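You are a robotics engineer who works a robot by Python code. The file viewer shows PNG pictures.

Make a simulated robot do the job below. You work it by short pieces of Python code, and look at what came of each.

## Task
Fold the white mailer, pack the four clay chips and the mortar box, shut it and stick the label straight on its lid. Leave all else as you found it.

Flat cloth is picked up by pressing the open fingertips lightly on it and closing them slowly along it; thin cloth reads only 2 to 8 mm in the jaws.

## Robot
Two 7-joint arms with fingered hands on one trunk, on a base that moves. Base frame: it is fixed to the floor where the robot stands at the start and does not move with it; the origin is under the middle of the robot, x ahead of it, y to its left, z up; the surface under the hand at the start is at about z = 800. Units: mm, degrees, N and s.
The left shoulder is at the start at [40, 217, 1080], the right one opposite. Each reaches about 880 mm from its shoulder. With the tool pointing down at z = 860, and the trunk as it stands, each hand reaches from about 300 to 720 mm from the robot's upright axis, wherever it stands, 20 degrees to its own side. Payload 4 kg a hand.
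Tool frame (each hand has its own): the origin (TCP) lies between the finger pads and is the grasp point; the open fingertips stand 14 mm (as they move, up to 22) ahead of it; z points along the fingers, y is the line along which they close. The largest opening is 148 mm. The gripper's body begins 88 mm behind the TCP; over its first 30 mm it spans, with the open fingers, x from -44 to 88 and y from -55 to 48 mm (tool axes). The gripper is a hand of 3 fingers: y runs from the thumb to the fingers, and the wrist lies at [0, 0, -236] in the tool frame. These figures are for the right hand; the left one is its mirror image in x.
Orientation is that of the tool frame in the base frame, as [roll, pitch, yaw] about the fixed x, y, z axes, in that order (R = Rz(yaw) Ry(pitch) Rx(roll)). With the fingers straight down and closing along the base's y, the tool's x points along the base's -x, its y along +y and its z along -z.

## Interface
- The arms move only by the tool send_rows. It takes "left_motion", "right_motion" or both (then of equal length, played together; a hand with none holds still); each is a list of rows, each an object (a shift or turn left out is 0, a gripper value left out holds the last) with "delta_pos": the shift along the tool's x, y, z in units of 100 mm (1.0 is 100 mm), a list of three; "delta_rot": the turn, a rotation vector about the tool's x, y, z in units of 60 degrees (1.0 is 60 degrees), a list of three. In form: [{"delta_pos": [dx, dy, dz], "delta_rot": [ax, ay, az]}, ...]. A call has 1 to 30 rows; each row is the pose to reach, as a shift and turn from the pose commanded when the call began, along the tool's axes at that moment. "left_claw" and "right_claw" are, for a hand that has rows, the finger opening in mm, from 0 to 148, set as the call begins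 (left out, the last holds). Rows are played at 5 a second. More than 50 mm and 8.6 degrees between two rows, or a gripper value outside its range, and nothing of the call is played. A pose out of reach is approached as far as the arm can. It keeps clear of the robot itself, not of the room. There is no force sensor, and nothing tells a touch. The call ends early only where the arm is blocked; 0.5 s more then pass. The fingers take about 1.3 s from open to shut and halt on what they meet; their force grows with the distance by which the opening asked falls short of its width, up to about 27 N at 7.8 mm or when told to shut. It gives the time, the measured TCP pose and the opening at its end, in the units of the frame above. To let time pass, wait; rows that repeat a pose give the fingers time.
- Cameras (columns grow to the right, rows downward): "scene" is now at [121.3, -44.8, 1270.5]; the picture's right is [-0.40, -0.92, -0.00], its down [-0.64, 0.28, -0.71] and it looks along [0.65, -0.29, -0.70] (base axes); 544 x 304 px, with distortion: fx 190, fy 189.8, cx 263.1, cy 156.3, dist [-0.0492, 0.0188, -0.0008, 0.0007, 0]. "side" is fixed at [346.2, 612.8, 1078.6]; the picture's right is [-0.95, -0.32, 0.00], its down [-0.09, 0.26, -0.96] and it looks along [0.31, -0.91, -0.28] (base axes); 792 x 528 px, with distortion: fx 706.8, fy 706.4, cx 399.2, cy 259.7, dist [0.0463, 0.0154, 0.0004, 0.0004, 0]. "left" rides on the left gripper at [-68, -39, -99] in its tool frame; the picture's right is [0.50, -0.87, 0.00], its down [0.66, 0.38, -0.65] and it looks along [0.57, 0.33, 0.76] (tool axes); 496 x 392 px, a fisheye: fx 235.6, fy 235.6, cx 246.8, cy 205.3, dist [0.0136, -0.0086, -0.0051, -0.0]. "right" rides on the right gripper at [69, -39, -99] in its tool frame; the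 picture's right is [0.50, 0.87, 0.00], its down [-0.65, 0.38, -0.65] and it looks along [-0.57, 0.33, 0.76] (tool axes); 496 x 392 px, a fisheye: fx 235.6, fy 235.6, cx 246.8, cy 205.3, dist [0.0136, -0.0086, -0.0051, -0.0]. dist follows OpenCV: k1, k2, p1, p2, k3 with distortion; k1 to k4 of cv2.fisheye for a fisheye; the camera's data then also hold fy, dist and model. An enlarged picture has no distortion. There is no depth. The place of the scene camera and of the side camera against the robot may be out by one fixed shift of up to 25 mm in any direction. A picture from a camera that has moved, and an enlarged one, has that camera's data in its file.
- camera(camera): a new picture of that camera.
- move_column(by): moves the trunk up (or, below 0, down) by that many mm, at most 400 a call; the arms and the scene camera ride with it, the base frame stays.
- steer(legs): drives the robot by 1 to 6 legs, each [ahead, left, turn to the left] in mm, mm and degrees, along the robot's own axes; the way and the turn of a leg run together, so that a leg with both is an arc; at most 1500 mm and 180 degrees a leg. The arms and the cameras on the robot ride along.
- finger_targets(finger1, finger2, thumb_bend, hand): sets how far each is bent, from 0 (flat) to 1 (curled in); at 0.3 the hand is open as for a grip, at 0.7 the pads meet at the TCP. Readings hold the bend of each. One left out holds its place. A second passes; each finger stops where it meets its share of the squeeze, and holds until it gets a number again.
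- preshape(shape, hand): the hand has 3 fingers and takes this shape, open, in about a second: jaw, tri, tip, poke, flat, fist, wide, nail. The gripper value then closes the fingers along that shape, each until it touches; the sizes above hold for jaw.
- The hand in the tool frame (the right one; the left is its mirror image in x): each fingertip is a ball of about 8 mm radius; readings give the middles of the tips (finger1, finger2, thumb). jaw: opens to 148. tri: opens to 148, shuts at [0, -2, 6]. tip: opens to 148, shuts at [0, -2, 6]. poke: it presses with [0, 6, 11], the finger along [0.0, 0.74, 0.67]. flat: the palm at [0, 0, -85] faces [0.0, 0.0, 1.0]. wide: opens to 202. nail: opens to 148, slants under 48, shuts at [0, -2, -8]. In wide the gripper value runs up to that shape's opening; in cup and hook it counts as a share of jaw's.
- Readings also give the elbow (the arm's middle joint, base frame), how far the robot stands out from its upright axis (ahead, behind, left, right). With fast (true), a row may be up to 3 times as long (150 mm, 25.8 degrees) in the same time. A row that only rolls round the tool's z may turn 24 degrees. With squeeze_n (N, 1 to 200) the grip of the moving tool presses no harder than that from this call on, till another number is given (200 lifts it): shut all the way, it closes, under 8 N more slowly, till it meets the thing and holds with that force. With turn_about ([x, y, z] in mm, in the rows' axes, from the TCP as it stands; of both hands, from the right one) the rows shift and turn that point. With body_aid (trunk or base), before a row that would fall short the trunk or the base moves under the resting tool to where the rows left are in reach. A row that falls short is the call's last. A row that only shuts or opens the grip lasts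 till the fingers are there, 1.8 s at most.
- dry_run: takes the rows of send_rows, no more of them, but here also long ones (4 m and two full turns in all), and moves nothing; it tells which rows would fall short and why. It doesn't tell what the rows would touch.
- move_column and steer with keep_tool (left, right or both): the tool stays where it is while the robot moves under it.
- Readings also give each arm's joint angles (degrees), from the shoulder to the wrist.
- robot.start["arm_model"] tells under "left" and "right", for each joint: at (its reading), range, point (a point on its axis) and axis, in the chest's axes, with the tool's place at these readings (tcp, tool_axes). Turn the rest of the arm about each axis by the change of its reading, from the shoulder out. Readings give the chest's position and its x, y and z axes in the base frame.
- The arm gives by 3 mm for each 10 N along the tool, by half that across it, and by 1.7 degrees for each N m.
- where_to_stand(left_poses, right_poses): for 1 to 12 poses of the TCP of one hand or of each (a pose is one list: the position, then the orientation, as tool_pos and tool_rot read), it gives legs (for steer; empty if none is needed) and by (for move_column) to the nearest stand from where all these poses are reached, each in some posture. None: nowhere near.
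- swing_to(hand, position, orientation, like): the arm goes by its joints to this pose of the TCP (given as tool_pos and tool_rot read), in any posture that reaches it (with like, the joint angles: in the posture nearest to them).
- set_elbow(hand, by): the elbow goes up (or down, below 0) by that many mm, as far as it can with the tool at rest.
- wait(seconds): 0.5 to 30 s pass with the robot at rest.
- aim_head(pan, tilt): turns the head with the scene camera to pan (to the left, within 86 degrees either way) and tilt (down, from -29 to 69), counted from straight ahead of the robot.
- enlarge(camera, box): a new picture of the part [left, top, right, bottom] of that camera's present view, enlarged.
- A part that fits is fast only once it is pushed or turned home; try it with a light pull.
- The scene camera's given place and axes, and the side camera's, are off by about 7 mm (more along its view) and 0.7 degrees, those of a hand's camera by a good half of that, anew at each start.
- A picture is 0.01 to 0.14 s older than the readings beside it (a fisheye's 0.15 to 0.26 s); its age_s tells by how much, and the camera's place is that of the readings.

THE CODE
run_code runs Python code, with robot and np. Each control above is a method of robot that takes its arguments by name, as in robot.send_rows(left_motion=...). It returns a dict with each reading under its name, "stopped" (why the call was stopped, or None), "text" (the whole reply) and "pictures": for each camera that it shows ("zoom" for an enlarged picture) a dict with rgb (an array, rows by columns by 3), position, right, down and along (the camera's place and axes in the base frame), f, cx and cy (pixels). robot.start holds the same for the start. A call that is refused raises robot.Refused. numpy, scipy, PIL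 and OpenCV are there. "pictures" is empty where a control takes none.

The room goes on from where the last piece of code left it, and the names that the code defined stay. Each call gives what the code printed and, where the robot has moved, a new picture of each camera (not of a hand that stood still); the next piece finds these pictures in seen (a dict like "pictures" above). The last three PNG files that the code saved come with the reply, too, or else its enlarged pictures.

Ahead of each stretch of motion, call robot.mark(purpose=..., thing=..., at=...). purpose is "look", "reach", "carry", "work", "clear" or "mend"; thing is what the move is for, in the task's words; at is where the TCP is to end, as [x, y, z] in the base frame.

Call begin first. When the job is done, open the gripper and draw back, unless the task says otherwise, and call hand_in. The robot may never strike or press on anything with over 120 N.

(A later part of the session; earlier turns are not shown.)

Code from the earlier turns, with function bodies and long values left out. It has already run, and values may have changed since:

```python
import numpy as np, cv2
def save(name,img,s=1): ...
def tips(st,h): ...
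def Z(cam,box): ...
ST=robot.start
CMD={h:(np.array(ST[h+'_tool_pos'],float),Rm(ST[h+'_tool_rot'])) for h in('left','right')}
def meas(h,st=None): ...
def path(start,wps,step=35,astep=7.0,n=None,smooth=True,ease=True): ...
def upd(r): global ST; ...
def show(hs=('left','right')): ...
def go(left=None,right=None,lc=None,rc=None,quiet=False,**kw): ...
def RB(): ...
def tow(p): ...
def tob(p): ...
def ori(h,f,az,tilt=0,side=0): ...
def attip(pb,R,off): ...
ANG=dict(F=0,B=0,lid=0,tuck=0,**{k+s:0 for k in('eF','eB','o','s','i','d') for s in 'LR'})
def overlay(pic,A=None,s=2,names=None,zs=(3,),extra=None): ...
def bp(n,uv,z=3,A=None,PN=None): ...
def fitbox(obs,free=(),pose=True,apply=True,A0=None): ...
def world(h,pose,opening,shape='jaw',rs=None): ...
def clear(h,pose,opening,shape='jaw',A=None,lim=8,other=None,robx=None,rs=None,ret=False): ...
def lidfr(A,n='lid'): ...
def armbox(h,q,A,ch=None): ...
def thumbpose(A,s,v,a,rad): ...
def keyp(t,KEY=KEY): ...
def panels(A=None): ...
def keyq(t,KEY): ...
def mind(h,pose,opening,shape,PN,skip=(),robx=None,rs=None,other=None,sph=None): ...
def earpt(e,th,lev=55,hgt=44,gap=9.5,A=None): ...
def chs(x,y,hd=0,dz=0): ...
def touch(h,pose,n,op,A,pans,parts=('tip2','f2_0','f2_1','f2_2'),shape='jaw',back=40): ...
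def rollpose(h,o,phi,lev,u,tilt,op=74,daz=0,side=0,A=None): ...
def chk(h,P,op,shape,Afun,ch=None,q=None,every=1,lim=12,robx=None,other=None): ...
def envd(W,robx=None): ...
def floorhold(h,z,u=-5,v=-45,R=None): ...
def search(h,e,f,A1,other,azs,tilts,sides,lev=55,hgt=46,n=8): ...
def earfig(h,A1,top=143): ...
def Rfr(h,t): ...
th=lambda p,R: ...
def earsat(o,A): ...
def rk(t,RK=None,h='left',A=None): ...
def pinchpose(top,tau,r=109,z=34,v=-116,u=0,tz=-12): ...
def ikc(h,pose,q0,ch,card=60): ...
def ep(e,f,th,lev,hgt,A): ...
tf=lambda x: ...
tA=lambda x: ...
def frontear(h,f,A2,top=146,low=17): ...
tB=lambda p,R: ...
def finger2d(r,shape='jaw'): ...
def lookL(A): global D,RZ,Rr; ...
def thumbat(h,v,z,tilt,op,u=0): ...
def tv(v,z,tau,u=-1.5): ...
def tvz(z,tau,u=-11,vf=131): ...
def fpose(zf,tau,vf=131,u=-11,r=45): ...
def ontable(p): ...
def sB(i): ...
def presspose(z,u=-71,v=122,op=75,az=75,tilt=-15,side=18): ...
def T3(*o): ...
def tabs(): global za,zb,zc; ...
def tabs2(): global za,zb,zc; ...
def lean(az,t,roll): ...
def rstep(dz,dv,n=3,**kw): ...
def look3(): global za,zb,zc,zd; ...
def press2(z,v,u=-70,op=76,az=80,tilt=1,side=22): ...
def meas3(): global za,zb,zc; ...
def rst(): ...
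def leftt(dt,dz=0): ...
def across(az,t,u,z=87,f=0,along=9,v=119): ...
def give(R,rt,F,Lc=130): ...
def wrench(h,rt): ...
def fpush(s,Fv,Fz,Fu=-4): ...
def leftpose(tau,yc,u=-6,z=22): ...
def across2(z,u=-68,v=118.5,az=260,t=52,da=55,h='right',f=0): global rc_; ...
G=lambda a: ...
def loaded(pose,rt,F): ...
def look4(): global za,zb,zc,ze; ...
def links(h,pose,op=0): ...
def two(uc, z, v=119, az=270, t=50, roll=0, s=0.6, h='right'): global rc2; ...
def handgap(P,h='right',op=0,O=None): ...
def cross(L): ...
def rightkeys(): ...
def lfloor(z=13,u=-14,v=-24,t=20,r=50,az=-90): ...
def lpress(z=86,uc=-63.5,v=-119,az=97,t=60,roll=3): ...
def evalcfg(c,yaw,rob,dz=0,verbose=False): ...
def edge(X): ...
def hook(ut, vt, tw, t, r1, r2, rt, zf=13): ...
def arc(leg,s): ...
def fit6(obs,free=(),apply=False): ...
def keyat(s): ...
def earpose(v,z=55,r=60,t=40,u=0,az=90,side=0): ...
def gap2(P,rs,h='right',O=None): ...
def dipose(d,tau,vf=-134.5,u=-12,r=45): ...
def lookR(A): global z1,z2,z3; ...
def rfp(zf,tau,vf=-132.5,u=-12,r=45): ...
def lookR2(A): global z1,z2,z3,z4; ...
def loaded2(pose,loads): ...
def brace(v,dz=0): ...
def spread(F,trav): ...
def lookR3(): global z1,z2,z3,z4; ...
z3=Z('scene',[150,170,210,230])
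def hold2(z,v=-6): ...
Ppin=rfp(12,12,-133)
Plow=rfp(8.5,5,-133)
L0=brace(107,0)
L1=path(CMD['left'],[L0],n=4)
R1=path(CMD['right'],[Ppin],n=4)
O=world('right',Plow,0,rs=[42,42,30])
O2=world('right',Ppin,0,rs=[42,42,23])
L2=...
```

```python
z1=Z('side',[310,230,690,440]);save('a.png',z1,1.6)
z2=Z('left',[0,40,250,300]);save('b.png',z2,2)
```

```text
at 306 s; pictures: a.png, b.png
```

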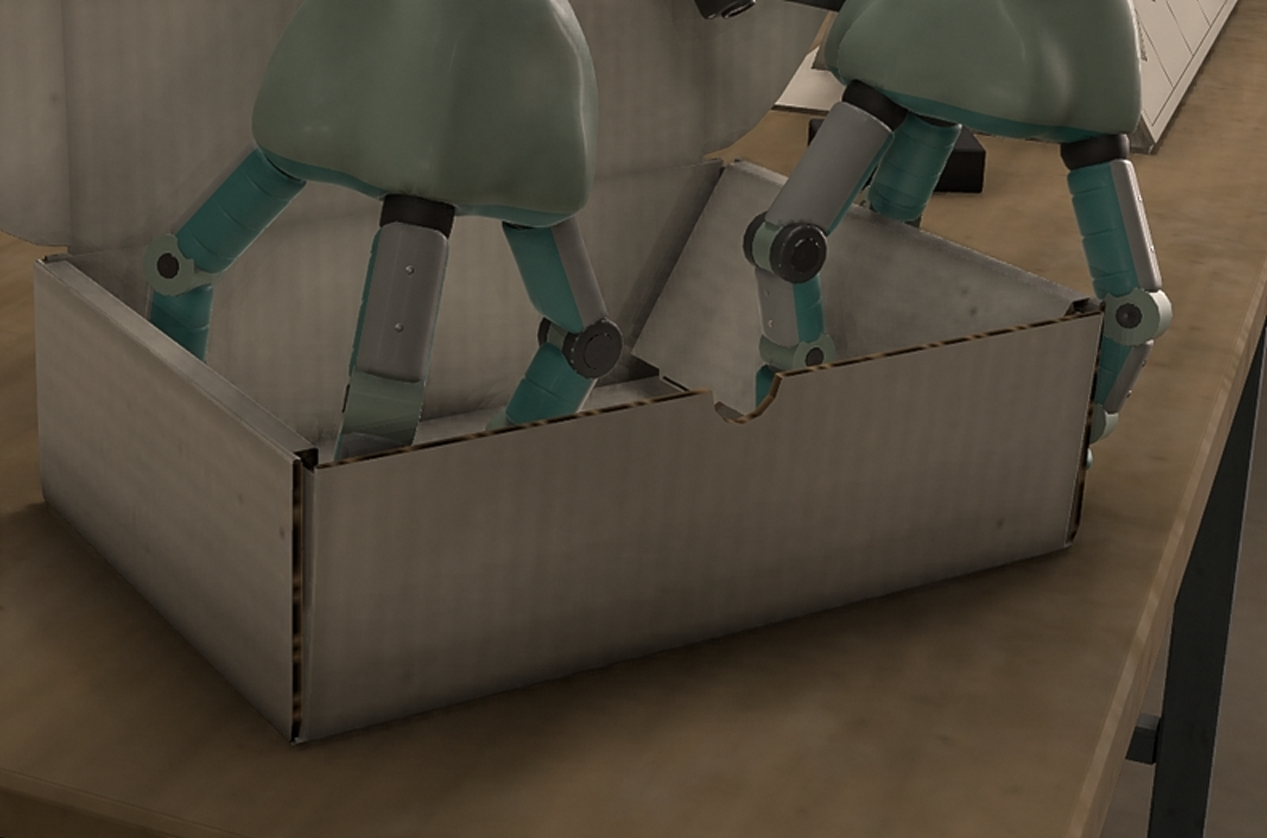

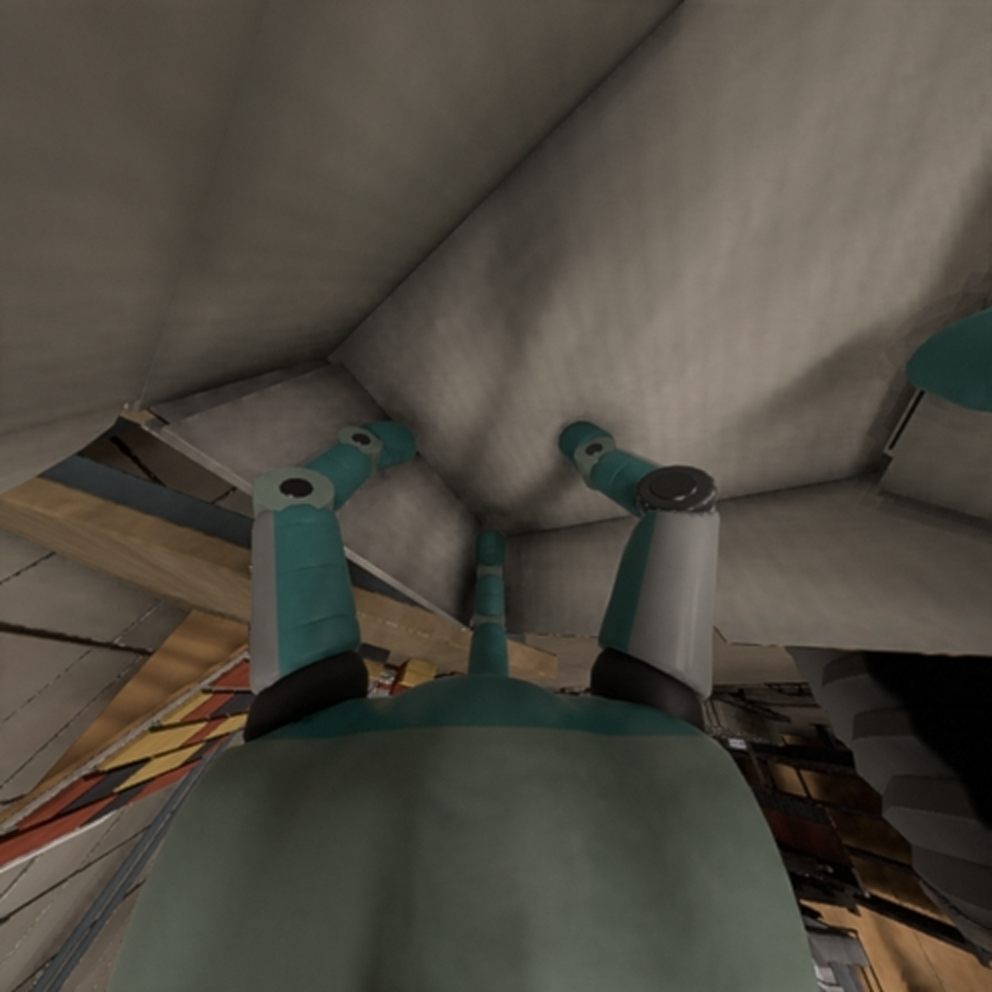

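```python
obs=[(z1,1.6,(292,741),'oL',(-82,124.6),0),(z1,1.6,(297,460),'oL',(-82,197.8),1.5),(z1,1.6,(37,260),'oL',(82,197.8),1.5),(z1,1.6,(316,468),'F',(-153.3,122),0),(z1,1.6,(1102,313),'F',(-153.3,-122),0),(z1,1.6,(1075,544),'oR',(-82,-124.6),0),(z1,1.6,(720,161),'B',(152,-122),1.5),(z1,1.6,(630,353),'iR',(75.5,-274.3),0),(z1,1.6,(738,160),'oR',(82,-197.8),1.5),(z2,2,(328,358),'base',(79.5,121),3)]
ANG.update(sR=88,iR=58)
A=fitbox(obs[:-1],free=('oR','iR','F','B'));ev=RB()[:,1];eu=RB()[:,0];print('dip',A['oR']+A['sR']+A['iR']-180,bp('iR',(0,-274.3),0))
print(tob(tips(ST,'right')).round(1),tob(tips(ST,'left')).round(1))
O=world('right',meas('right'),0,rs=[42,42,39]);Rh2=ori('left',2,-30,0)
for v in(-12,-6,0): print(v,gap2(hold2(13,v),[30]*3,'left',O),clear('left',hold2(13,v),44,lim=12))
```

```text
fit [488.2 -29.1] yaw -44.32 {'oR': np.float64(89.2), 'iR': np.float64(61.1), 'F': np.float64(86.7), 'B': np.float64(85.0)} res mm [0.4 0.5 1.8 0.3 0.8 0.6 1.2 0.1 0.1]
dip 58.27707038881164 [  0.  -81.   14.8]
[[  22.  -134.4   16.4]
 [ -53.9 -133.2   17. ]
 [ -14.3  -77.8   25.8]] [[ 31.1 100.8  30.4]
 [-54.6  99.5  27.5]
 [-10.3  26.6  14.1]]
-12 (15.2, 'palm', 'f2_0') table:tip0=5 table:tip1=5 base:tip0=1.9 base:tip1=1.9 lid:cam=6.6
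-6 (19.5, 'palm', 'f2_0') table:tip0=5 table:tip1=5 base:tip0=1.9 base:tip1=1.9 lid:cam=6.6
0 (24.1, 'palm', 'f2_0') table:tip0=5 table:tip1=5 base:tip0=1.9 base:tip1=1.9 lid:cam=6.6
at 306 s; pictures: none, as the robot has not moved
```

```python
L2=path(CMD['left'],[(tow([-14,66,48]),ori('left',2,-86,8)),(tow([-21,34,58]),ori('left',2,-60,2)),(tow([-15,0,46]),ori('left',2,-38,0)),hold2(18,-14),hold2(6,-14)],step=24,astep=7.5)
print([(clear('left',P,44,lim=2),gap2(P,[30]*3,'left',O)[0]) for P in L2])
off=meas('right')[0]-CMD['right'][0];tt=np.array([0,-39,8.5]);Rr=ori('right',2,90,-3)
def pull(dv,dz):
    p,R=attip([-13,-88-dv,15+dz],Rr,tt);return (p-[0,0,3.2],R)
print(links('right',pull(0,0),68)[:2,3].round())
Ra=path(CMD['right'],[pull(0,0)],n=3);Rb_=path(Ra[-1],[pull(31,11)],n=6,ease=False)
La=[L2[-1]]*3;Lb=path(L2[-1],[hold2(-6,-9)],n=3)+[hold2(-6,-8)]*3
robot.mark(purpose='reach',thing='floor of the mailer',at=[float(x) for x in L2[-1][0]])
go(left=L2,lc=44)
robot.mark(purpose='work',thing='right side wall of the mailer',at=[float(x) for x in Rb_[-1][0]])
go(left=La+Lb,right=Ra+Rb_)
def force(h,off=(0,0,0)):
    d=RB().T@(meas(h)[0]-CMD[h][0]-np.array(off));return (d/[0.16,0.16,0.3]).round()
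print('F right',force('right',(-1,1,3.3)),'left',force('left',(-1.5,0.7,0.8)),ST['right_fingertips'],ST['right_bend'])
lookR3()
```

```text
[('', 55.0), ('', 50.6), ('', 46.3), ('', 42.7), ('', 40.2), ('', 38.0), ('', 35.6), ('', 35.4), ('', 32.9), ('', 17.5), ('table:tip0=-2 table:tip1=-2 base:tip0=-5 base:tip1=-5', 8.9)]
[[  23. -148.   11.]
 [ -49. -148.   11.]]
t 308.5
left pos [470.5 -34.5 817.5] err [-0.8 -2.4  6.3] aerr 0.4 open 45.1 q [91.2, 34.1, -96.5, 95.6, -121.1, 101.2, -13.5] 
   tips(box) [[-8.6, 14.0, 13.6], [-34.3, -29.8, 13.1], [16.6, -30.5, 13.9]]
t 310.9
left pos [471.8 -31.4 817.7] err [-3.7 -3.6 18.5] aerr 0.7 open 45.8 q [91.0, 34.4, -96.3, 94.8, -120.5, 100.7, -14.7] 
   tips(box) [[-10.5, 14.1, 13.2], [-35.9, -29.9, 13.1], [16.7, -28.3, 13.2]]
right pos [ 367.8 -127.6  831.7] err [-0.5  5.7  3.3] aerr 0.2 open 65.3 q [115.8, -0.7, -130.6, 90.9, -73.4, 58.8, -21.2] 
   tips(box) [[19.5, -172.3, 25.8], [-56.4, -171.2, 26.1], [-17.2, -100.4, 25.2]]
F right [-18.  23.  -0.] left [  9. -29.  59.] [[36.7, 18.1, 5.8], [-39.2, 16.7, 5.5], [0.3, -53.8, 10.1]] [0.52, 0.52, 0.52]
at 311 s; pictures: scene, right, left, side, a.png, b.png
```

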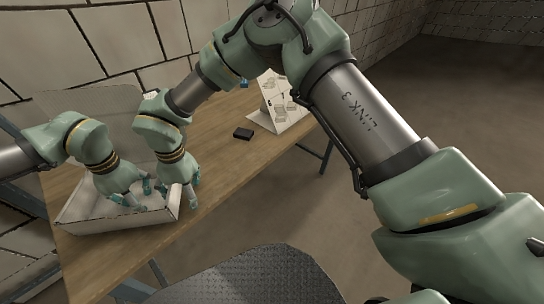

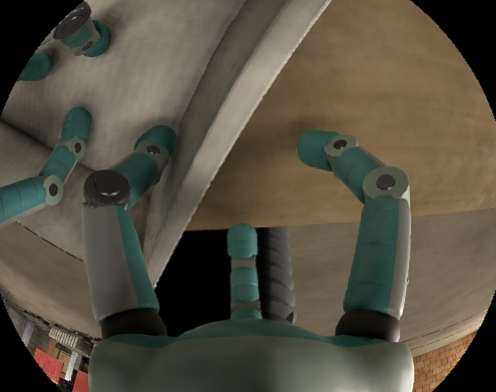

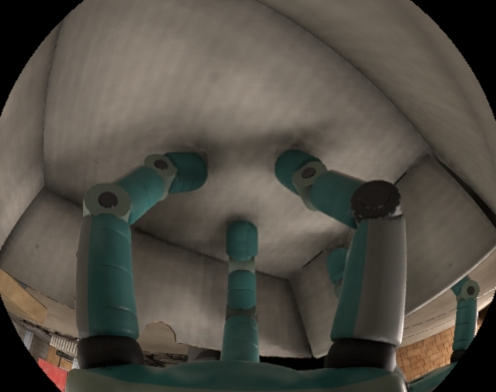

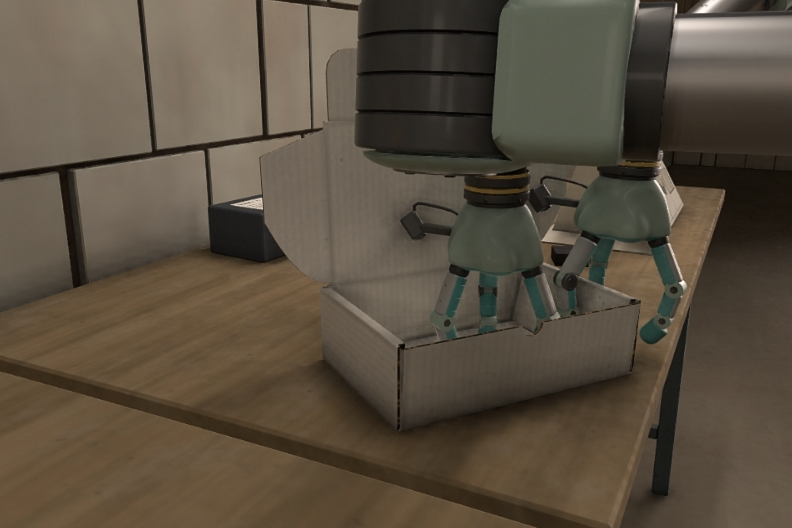

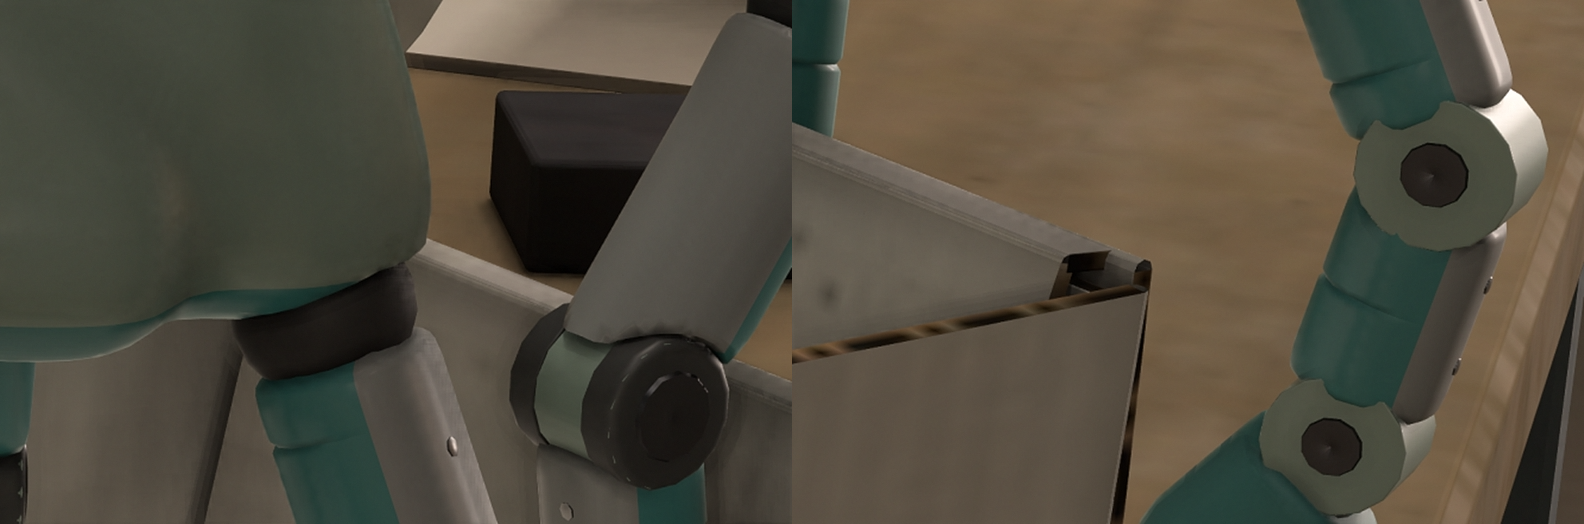

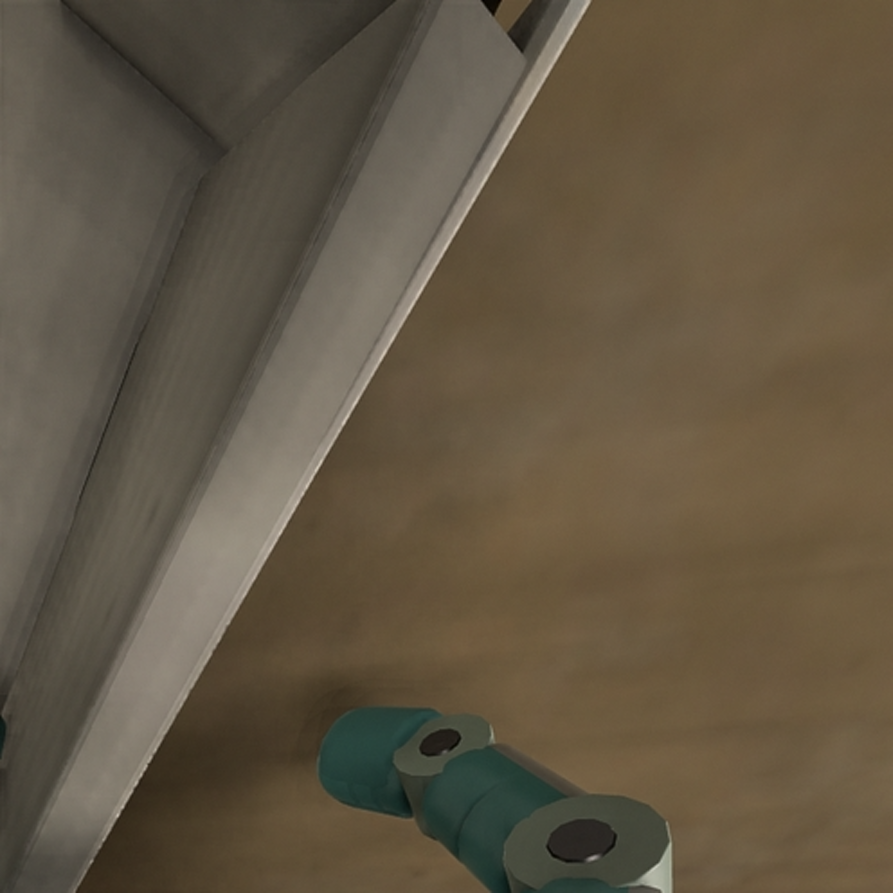

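```python
P=pull(53,16)
robot.mark(purpose='work',thing='right side wall of the mailer',at=[float(x) for x in P[0]])
go(left=path(CMD['left'],[hold2(-8,-5)],n=5,ease=False),right=path(CMD['right'],[P],n=5,ease=False))
print('F right',force('right',(-1,1,3.3)),'left',force('left',(-1.5,0.7,0.8)),ST['right_fingertips'],ST['right_bend'])
def lookR4():
    global z1,z2,z3
    z1=Z('side',[610,280,660,320]);save('a.png',z1,1)
    z2=Z('right',[130,0,330,200]);save('b.png',z2,1.8)
    z3=Z('left',[270,130,470,370]);save('c.png',overlay(z3,ANG,s=1.8,names=['slotR0','slotR1']))
lookR4()
```

```text
t 312.8
left pos [474.6 -31.5 815. ] err [-3.  -5.9 17.8] aerr 1.9 open 43.4 q [90.4, 35.2, -95.9, 96.0, -121.2, 99.3, -13.8] 
   tips(box) [[-8.2, 8.4, 13.2], [-25.8, -25.4, 13.5], [13.5, -24.5, 13.6]]
right pos [ 353.2 -142.8  835.2] err [0.3 6.2 1.8] aerr 0.9 open 67.9 q [117.2, 1.6, -131.4, 94.4, -74.2, 58.4, -20.6] 
   tips(box) [[19.7, -193.3, 29.5], [-56.2, -192.5, 29.9], [-16.8, -118.9, 29.6]]
F right [-17.  29.  -5.] left [ 22. -36.  57.] [[36.7, 18.1, 5.8], [-39.2, 16.7, 5.5], [0.7, -56.5, 8.6]] [0.52, 0.52, 0.51]
at 313 s; pictures: scene, right, side, a.png, b.png, c.png
```

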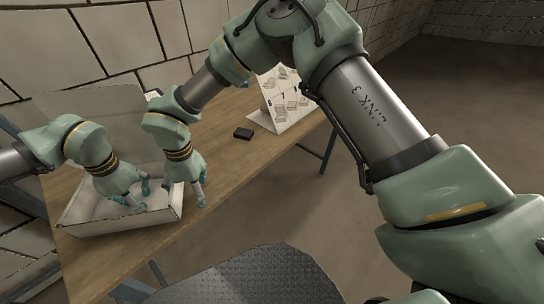

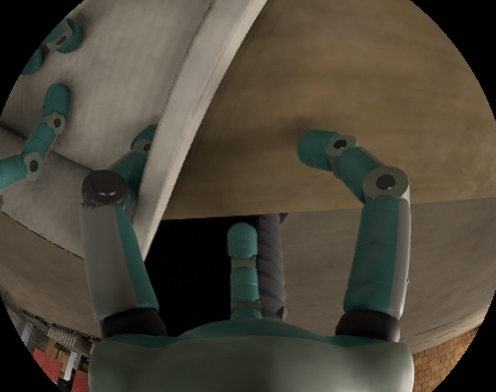

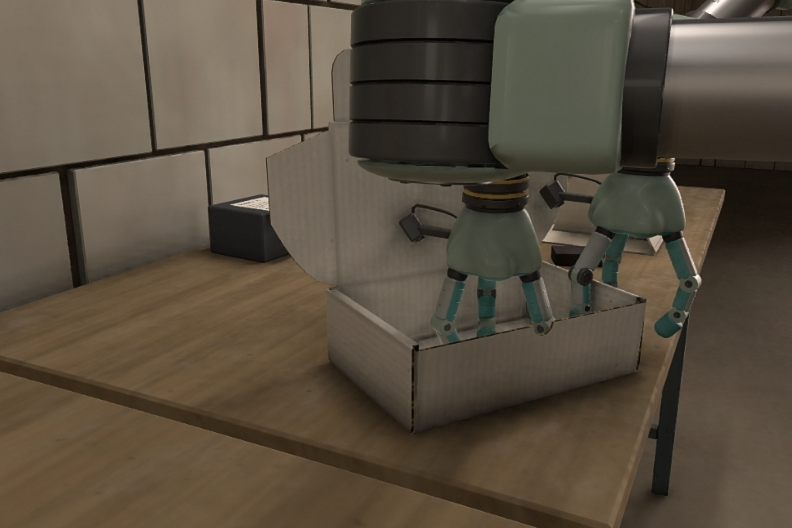

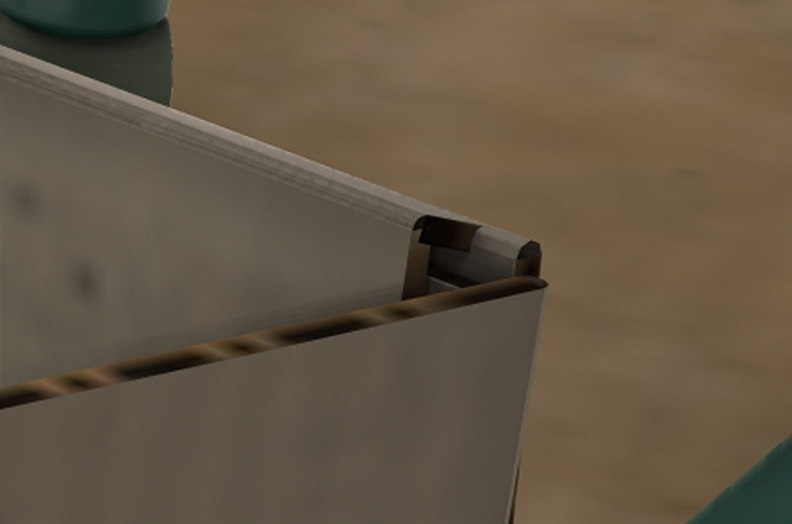

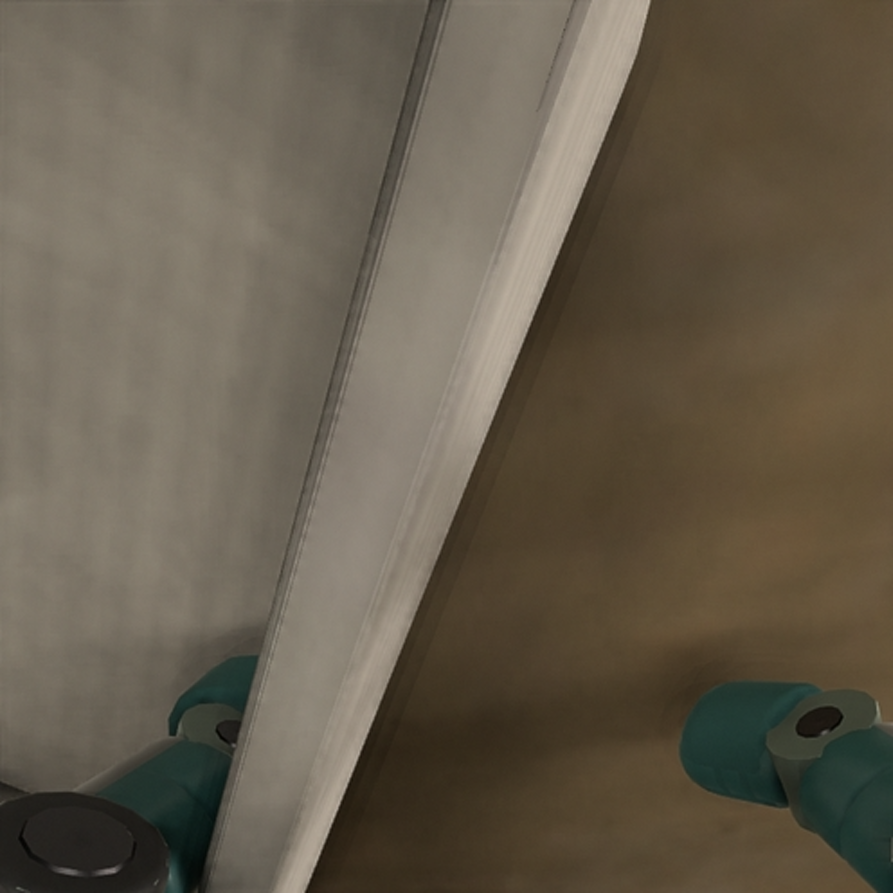

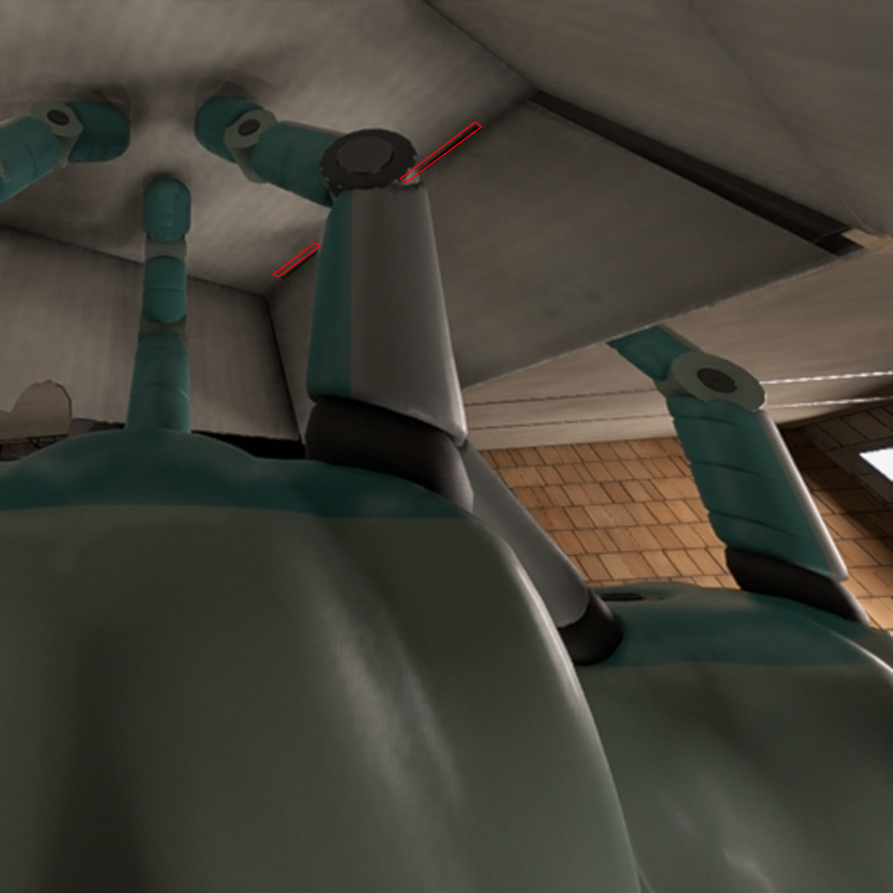

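```python
z1=Z('side',[310,230,690,440]);save('a.png',z1,1.6)
z2=Z('left',[385,135,465,215]);save('b.png',z2,2)
z3=Z('left',[280,225,340,295]);save('c.png',z3,1.5)
```

```text
at 313 s; pictures: a.png, b.png, c.png
```

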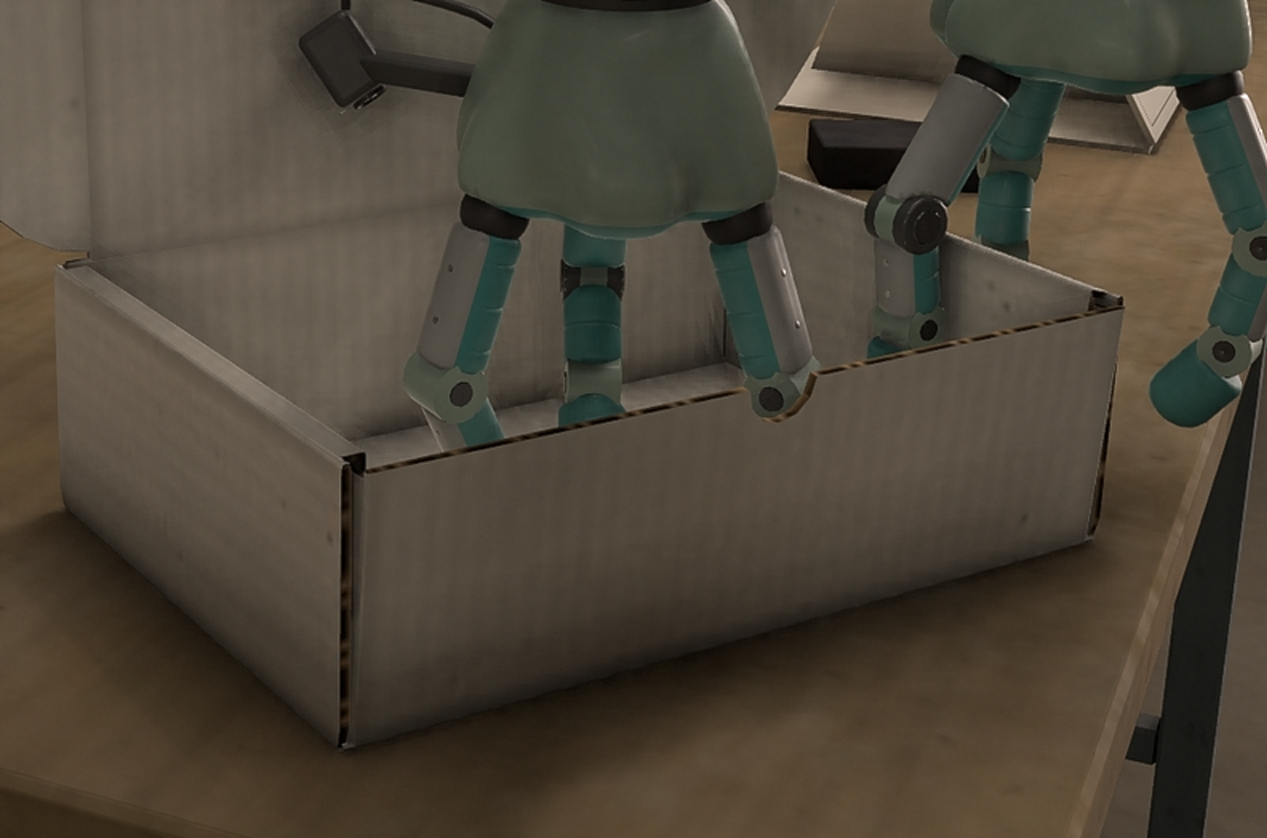

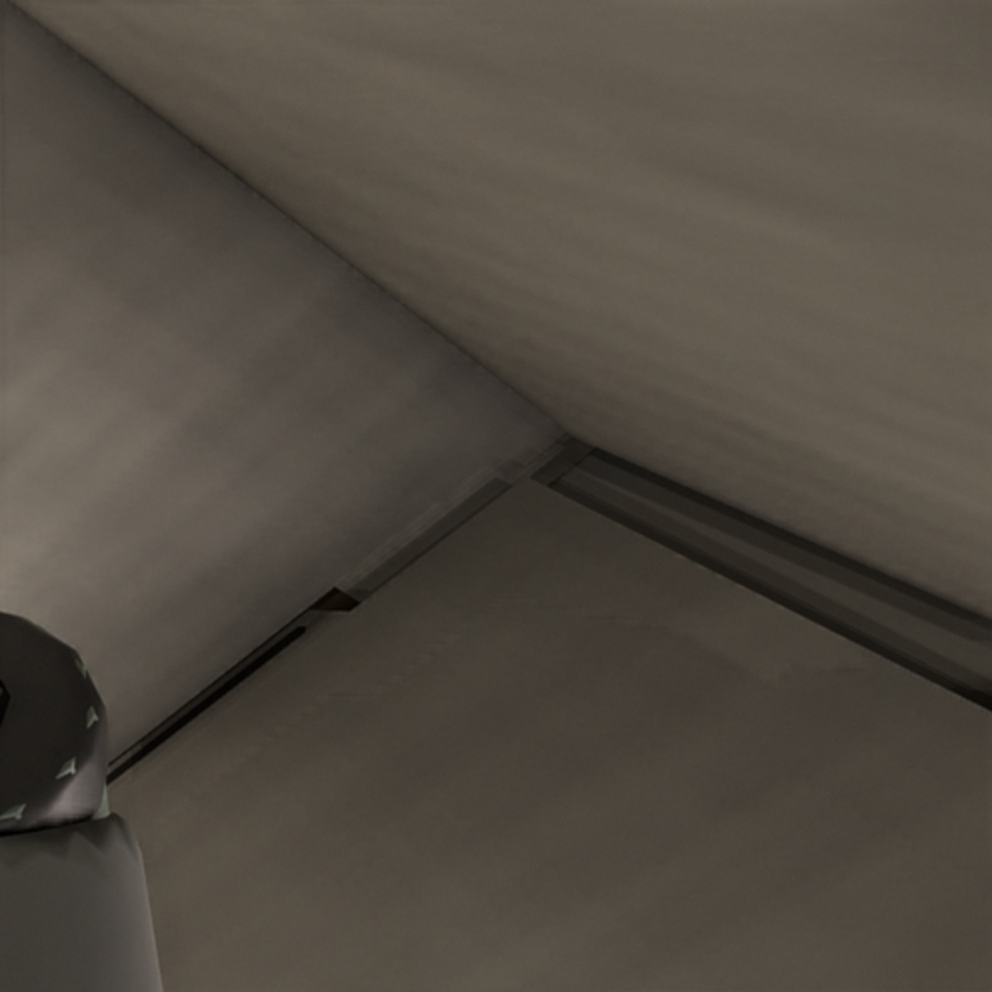

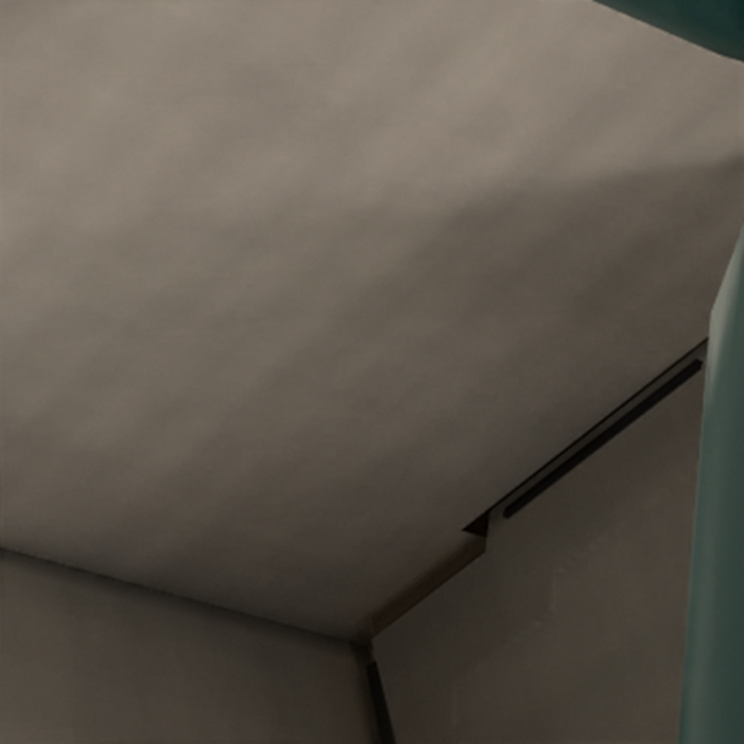

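```python
obs=[(z1,1.6,(340,747),'oL',(-82,124.6),0),(z1,1.6,(346,464),'oL',(-82,197.8),1.5),(z1,1.6,(58,266),'oL',(82,197.8),1.5),(z1,1.6,(365,473),'F',(-153.3,122),0),(z1,1.6,(1123,308),'F',(-153.3,-122),0),(z1,1.6,(1094,539),'oR',(-82,-124.6),0),(z1,1.6,(1120,297),'oR',(-82,-197.8),1.5)]
Pd=pull(49,0);Lh=hold2(-8,-9)
ANG.update(sR=70,iR=110);A=fitbox(obs,free=('oR','F'));ev=RB()[:,1];eu=RB()[:,0]
print(tob(tips(ST,'right')).round(1),tob(tips(ST,'left')).round(1),edge(tow([-81,-124.6,0])))
robot.mark(purpose='work',thing='right side wall of the mailer',at=[float(x) for x in Pd[0]])
go(right=path(CMD['right'],[Pd],n=4))
print('F right',force('right',(-1,1,3.3)),ST['right_fingertips'],ST['right_bend'])
def lookR5():
    global z1,z2,z3
    z1=Z('side',[610,280,660,320]);save('a.png',z1,1)
    z2=Z('left',[385,135,465,215]);z3=Z('left',[280,225,340,295]);save('b.png',np.hstack([z2['rgb'],z3['rgb']]),1.5)
lookR5()
```

```text
fit [481.8 -30.8] yaw -42.31 {'oR': np.float64(88.4), 'F': np.float64(86.7)} res mm [0.7 0.2 1.2 0.4 0.7 0.5 0.4]
[[  16.5 -188.3   29.5]
 [ -59.3 -184.8   29.9]
 [ -17.4 -112.6   29.6]] [[ -4.3  14.3  13.2]
 [-23.1 -18.9  13.5]
 [ 16.2 -19.4  13.6]] -21.327400588101682
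t 314.1
right pos [ 355.9 -142.1  826.7] err [0.2 4.1 9.3] aerr 1.0 open 64.9 q [115.9, 2.0, -131.4, 94.3, -75.1, 56.2, -19.4] 
   tips(box) [[18.0, -185.8, 20.7], [-57.8, -182.2, 20.7], [-15.8, -112.8, 22.8]]
F right [-7. 19. 20.] [[36.7, 18.1, 5.8], [-39.2, 16.7, 5.5], [0.7, -53.9, 8.4]] [0.52, 0.52, 0.51]
at 314 s; pictures: scene, right, side, a.png, b.png
```

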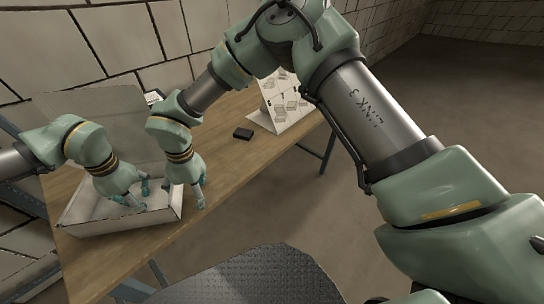

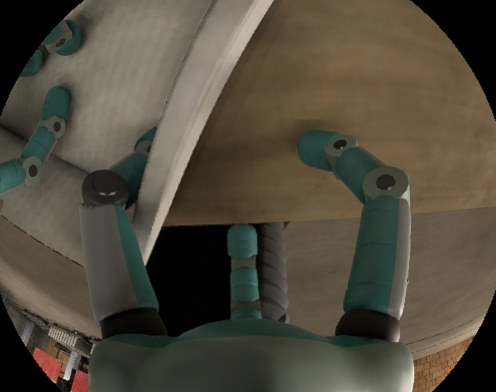

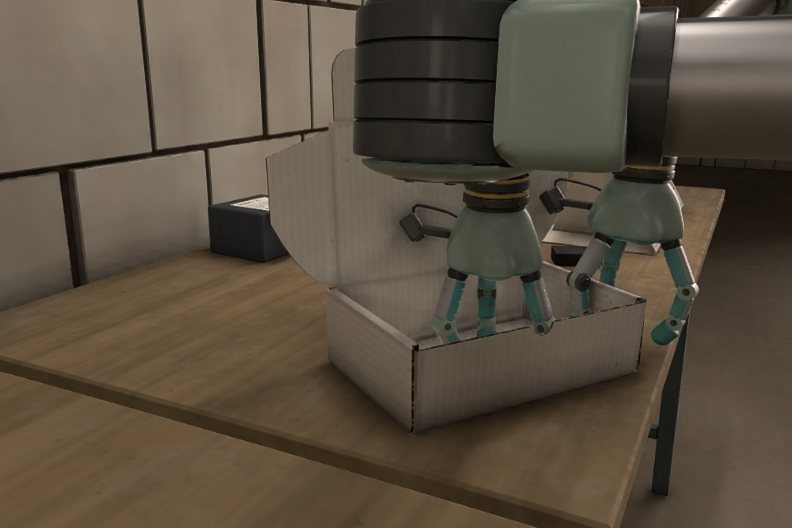

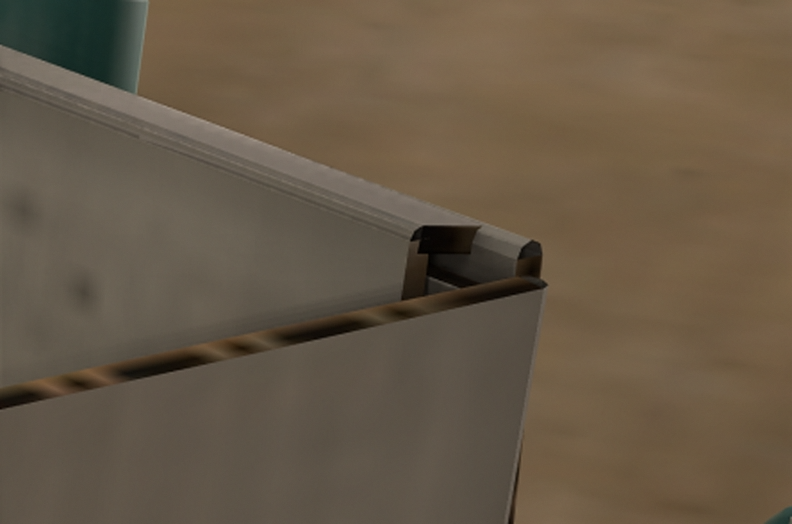

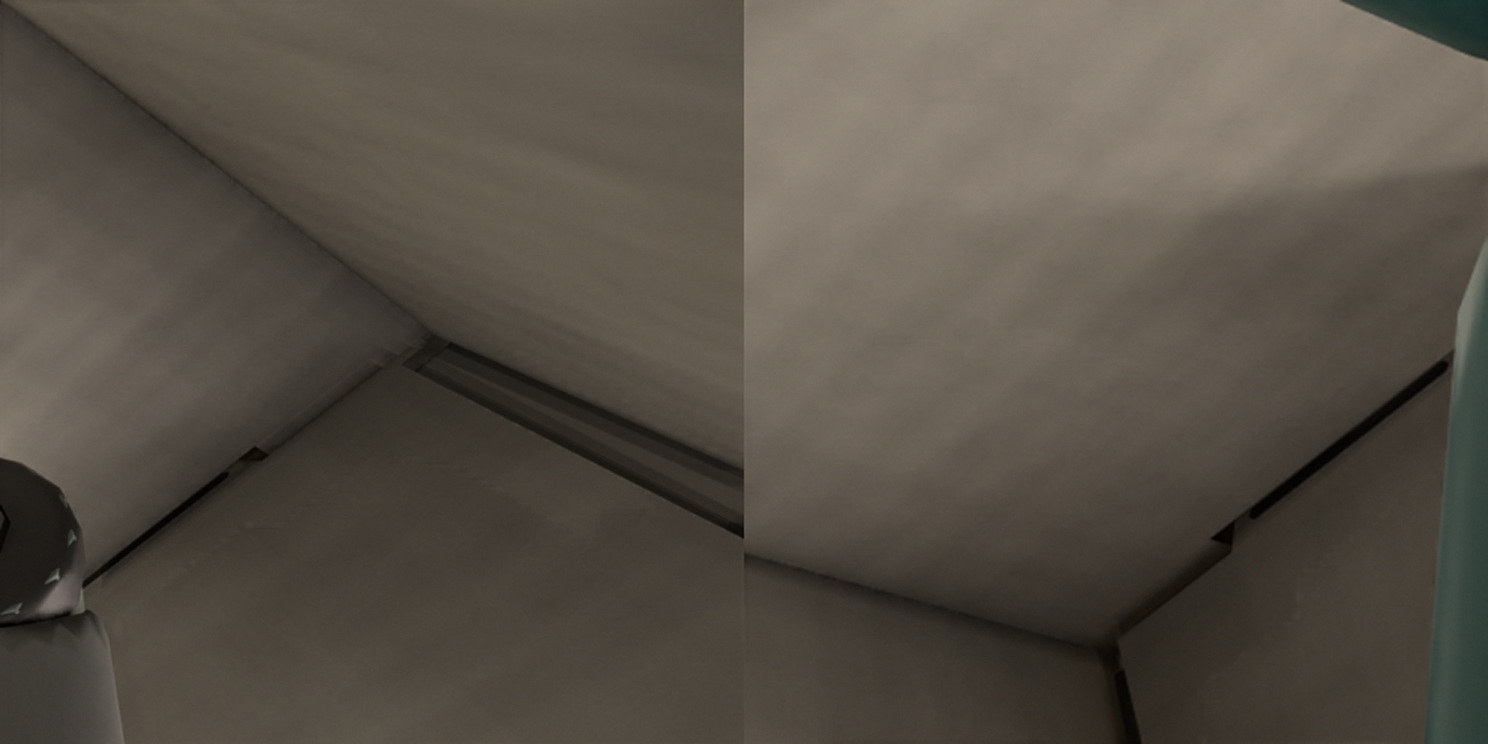

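```python
tt=np.array([0.4,-39.5,8.])
def thumbR(v,z,tau,u=-14):
    p,R=attip([u,v,z],ori('right',2,90,-tau),tt);return (p-np.array([-1,1.5,3.2]),R)
W=[thumbR(-106,24,4),thumbR(-103,60,7),thumbR(-106,90,10),thumbR(-121,90,10)]
Rp=path(CMD['right'],W,step=16)
Lq=(meas('left')[0]-np.array([-1.5,0.7,0.8])-[0,0,4],CMD['left'][1])
O=world('left',meas('left'),40)
for P in Rp: print(tob(P[0]+P[1]@tt).round(),gap2(P,[42,42,39],O=O)[0],clear('right',P,0,rs=[42,42,39],lim=3,A={'sR':85,'iR':95}))
robot.mark(purpose='work',thing='right side wall of the mailer',at=[float(x) for x in Rp[-1][0]])
go(left=[CMD['left']]+path(CMD['left'],[Lq],n=3),right=Rp);print(ST['right_fingertips'])
lookR5();z4=Z('right',[110,80,270,240]);save('c.png',z4,1.8)
```

```text
[ -13. -119.   14.] 53.7 eFR:f2_2=-9.7 eFR:tip2=-6.9 oR:tip2=-3.8 oR:f2_2=-1.1 sR:f2_0=2.3 iR:tip2=-8.8 iR:f2_2=-7.6
[ -12. -109.   18.] 42.7 eFR:tip2=-1.7 eFR:f2_2=0.7 iR:tip2=0.4
[ -12. -105.   28.] 36.0 eFR:tip2=1.7
[ -12. -104.   47.] 27.5 eFR:tip2=3
[ -12. -104.   68.] 28.0 
[ -12. -105.   85.] 34.2 
[ -12. -111.   87.] 39.8 
[ -12. -121.   87.] 50.6 
t 316.9
left pos [473.7 -34.6 815.2] err [-2.4 -2.3  4.9] aerr 0.3 open 41.4 q [91.1, 34.3, -96.6, 94.8, -120.9, 100.7, -14.2] 
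   tips(box) [[-3.1, 13.8, 11.7], [-25.5, -20.5, 11.6], [17.2, -21.6, 12.3]]
right pos [ 362.4 -140.5  889.6] err [-1.2  1.4  2.6] aerr 0.2 open 52.1 q [120.5, 8.0, -125.8, 96.7, -72.8, 58.5, -24.7] 
   tips(box) [[22.3, -178.3, 81.6], [-53.6, -177.1, 82.1], [-13.6, -121.8, 88.3]]
[[36.7, 18.1, 5.8], [-39.2, 16.7, 5.5], [0.9, -38.8, 8.8]]
at 317 s; pictures: scene, right, side, a.png, b.png, c.png
```

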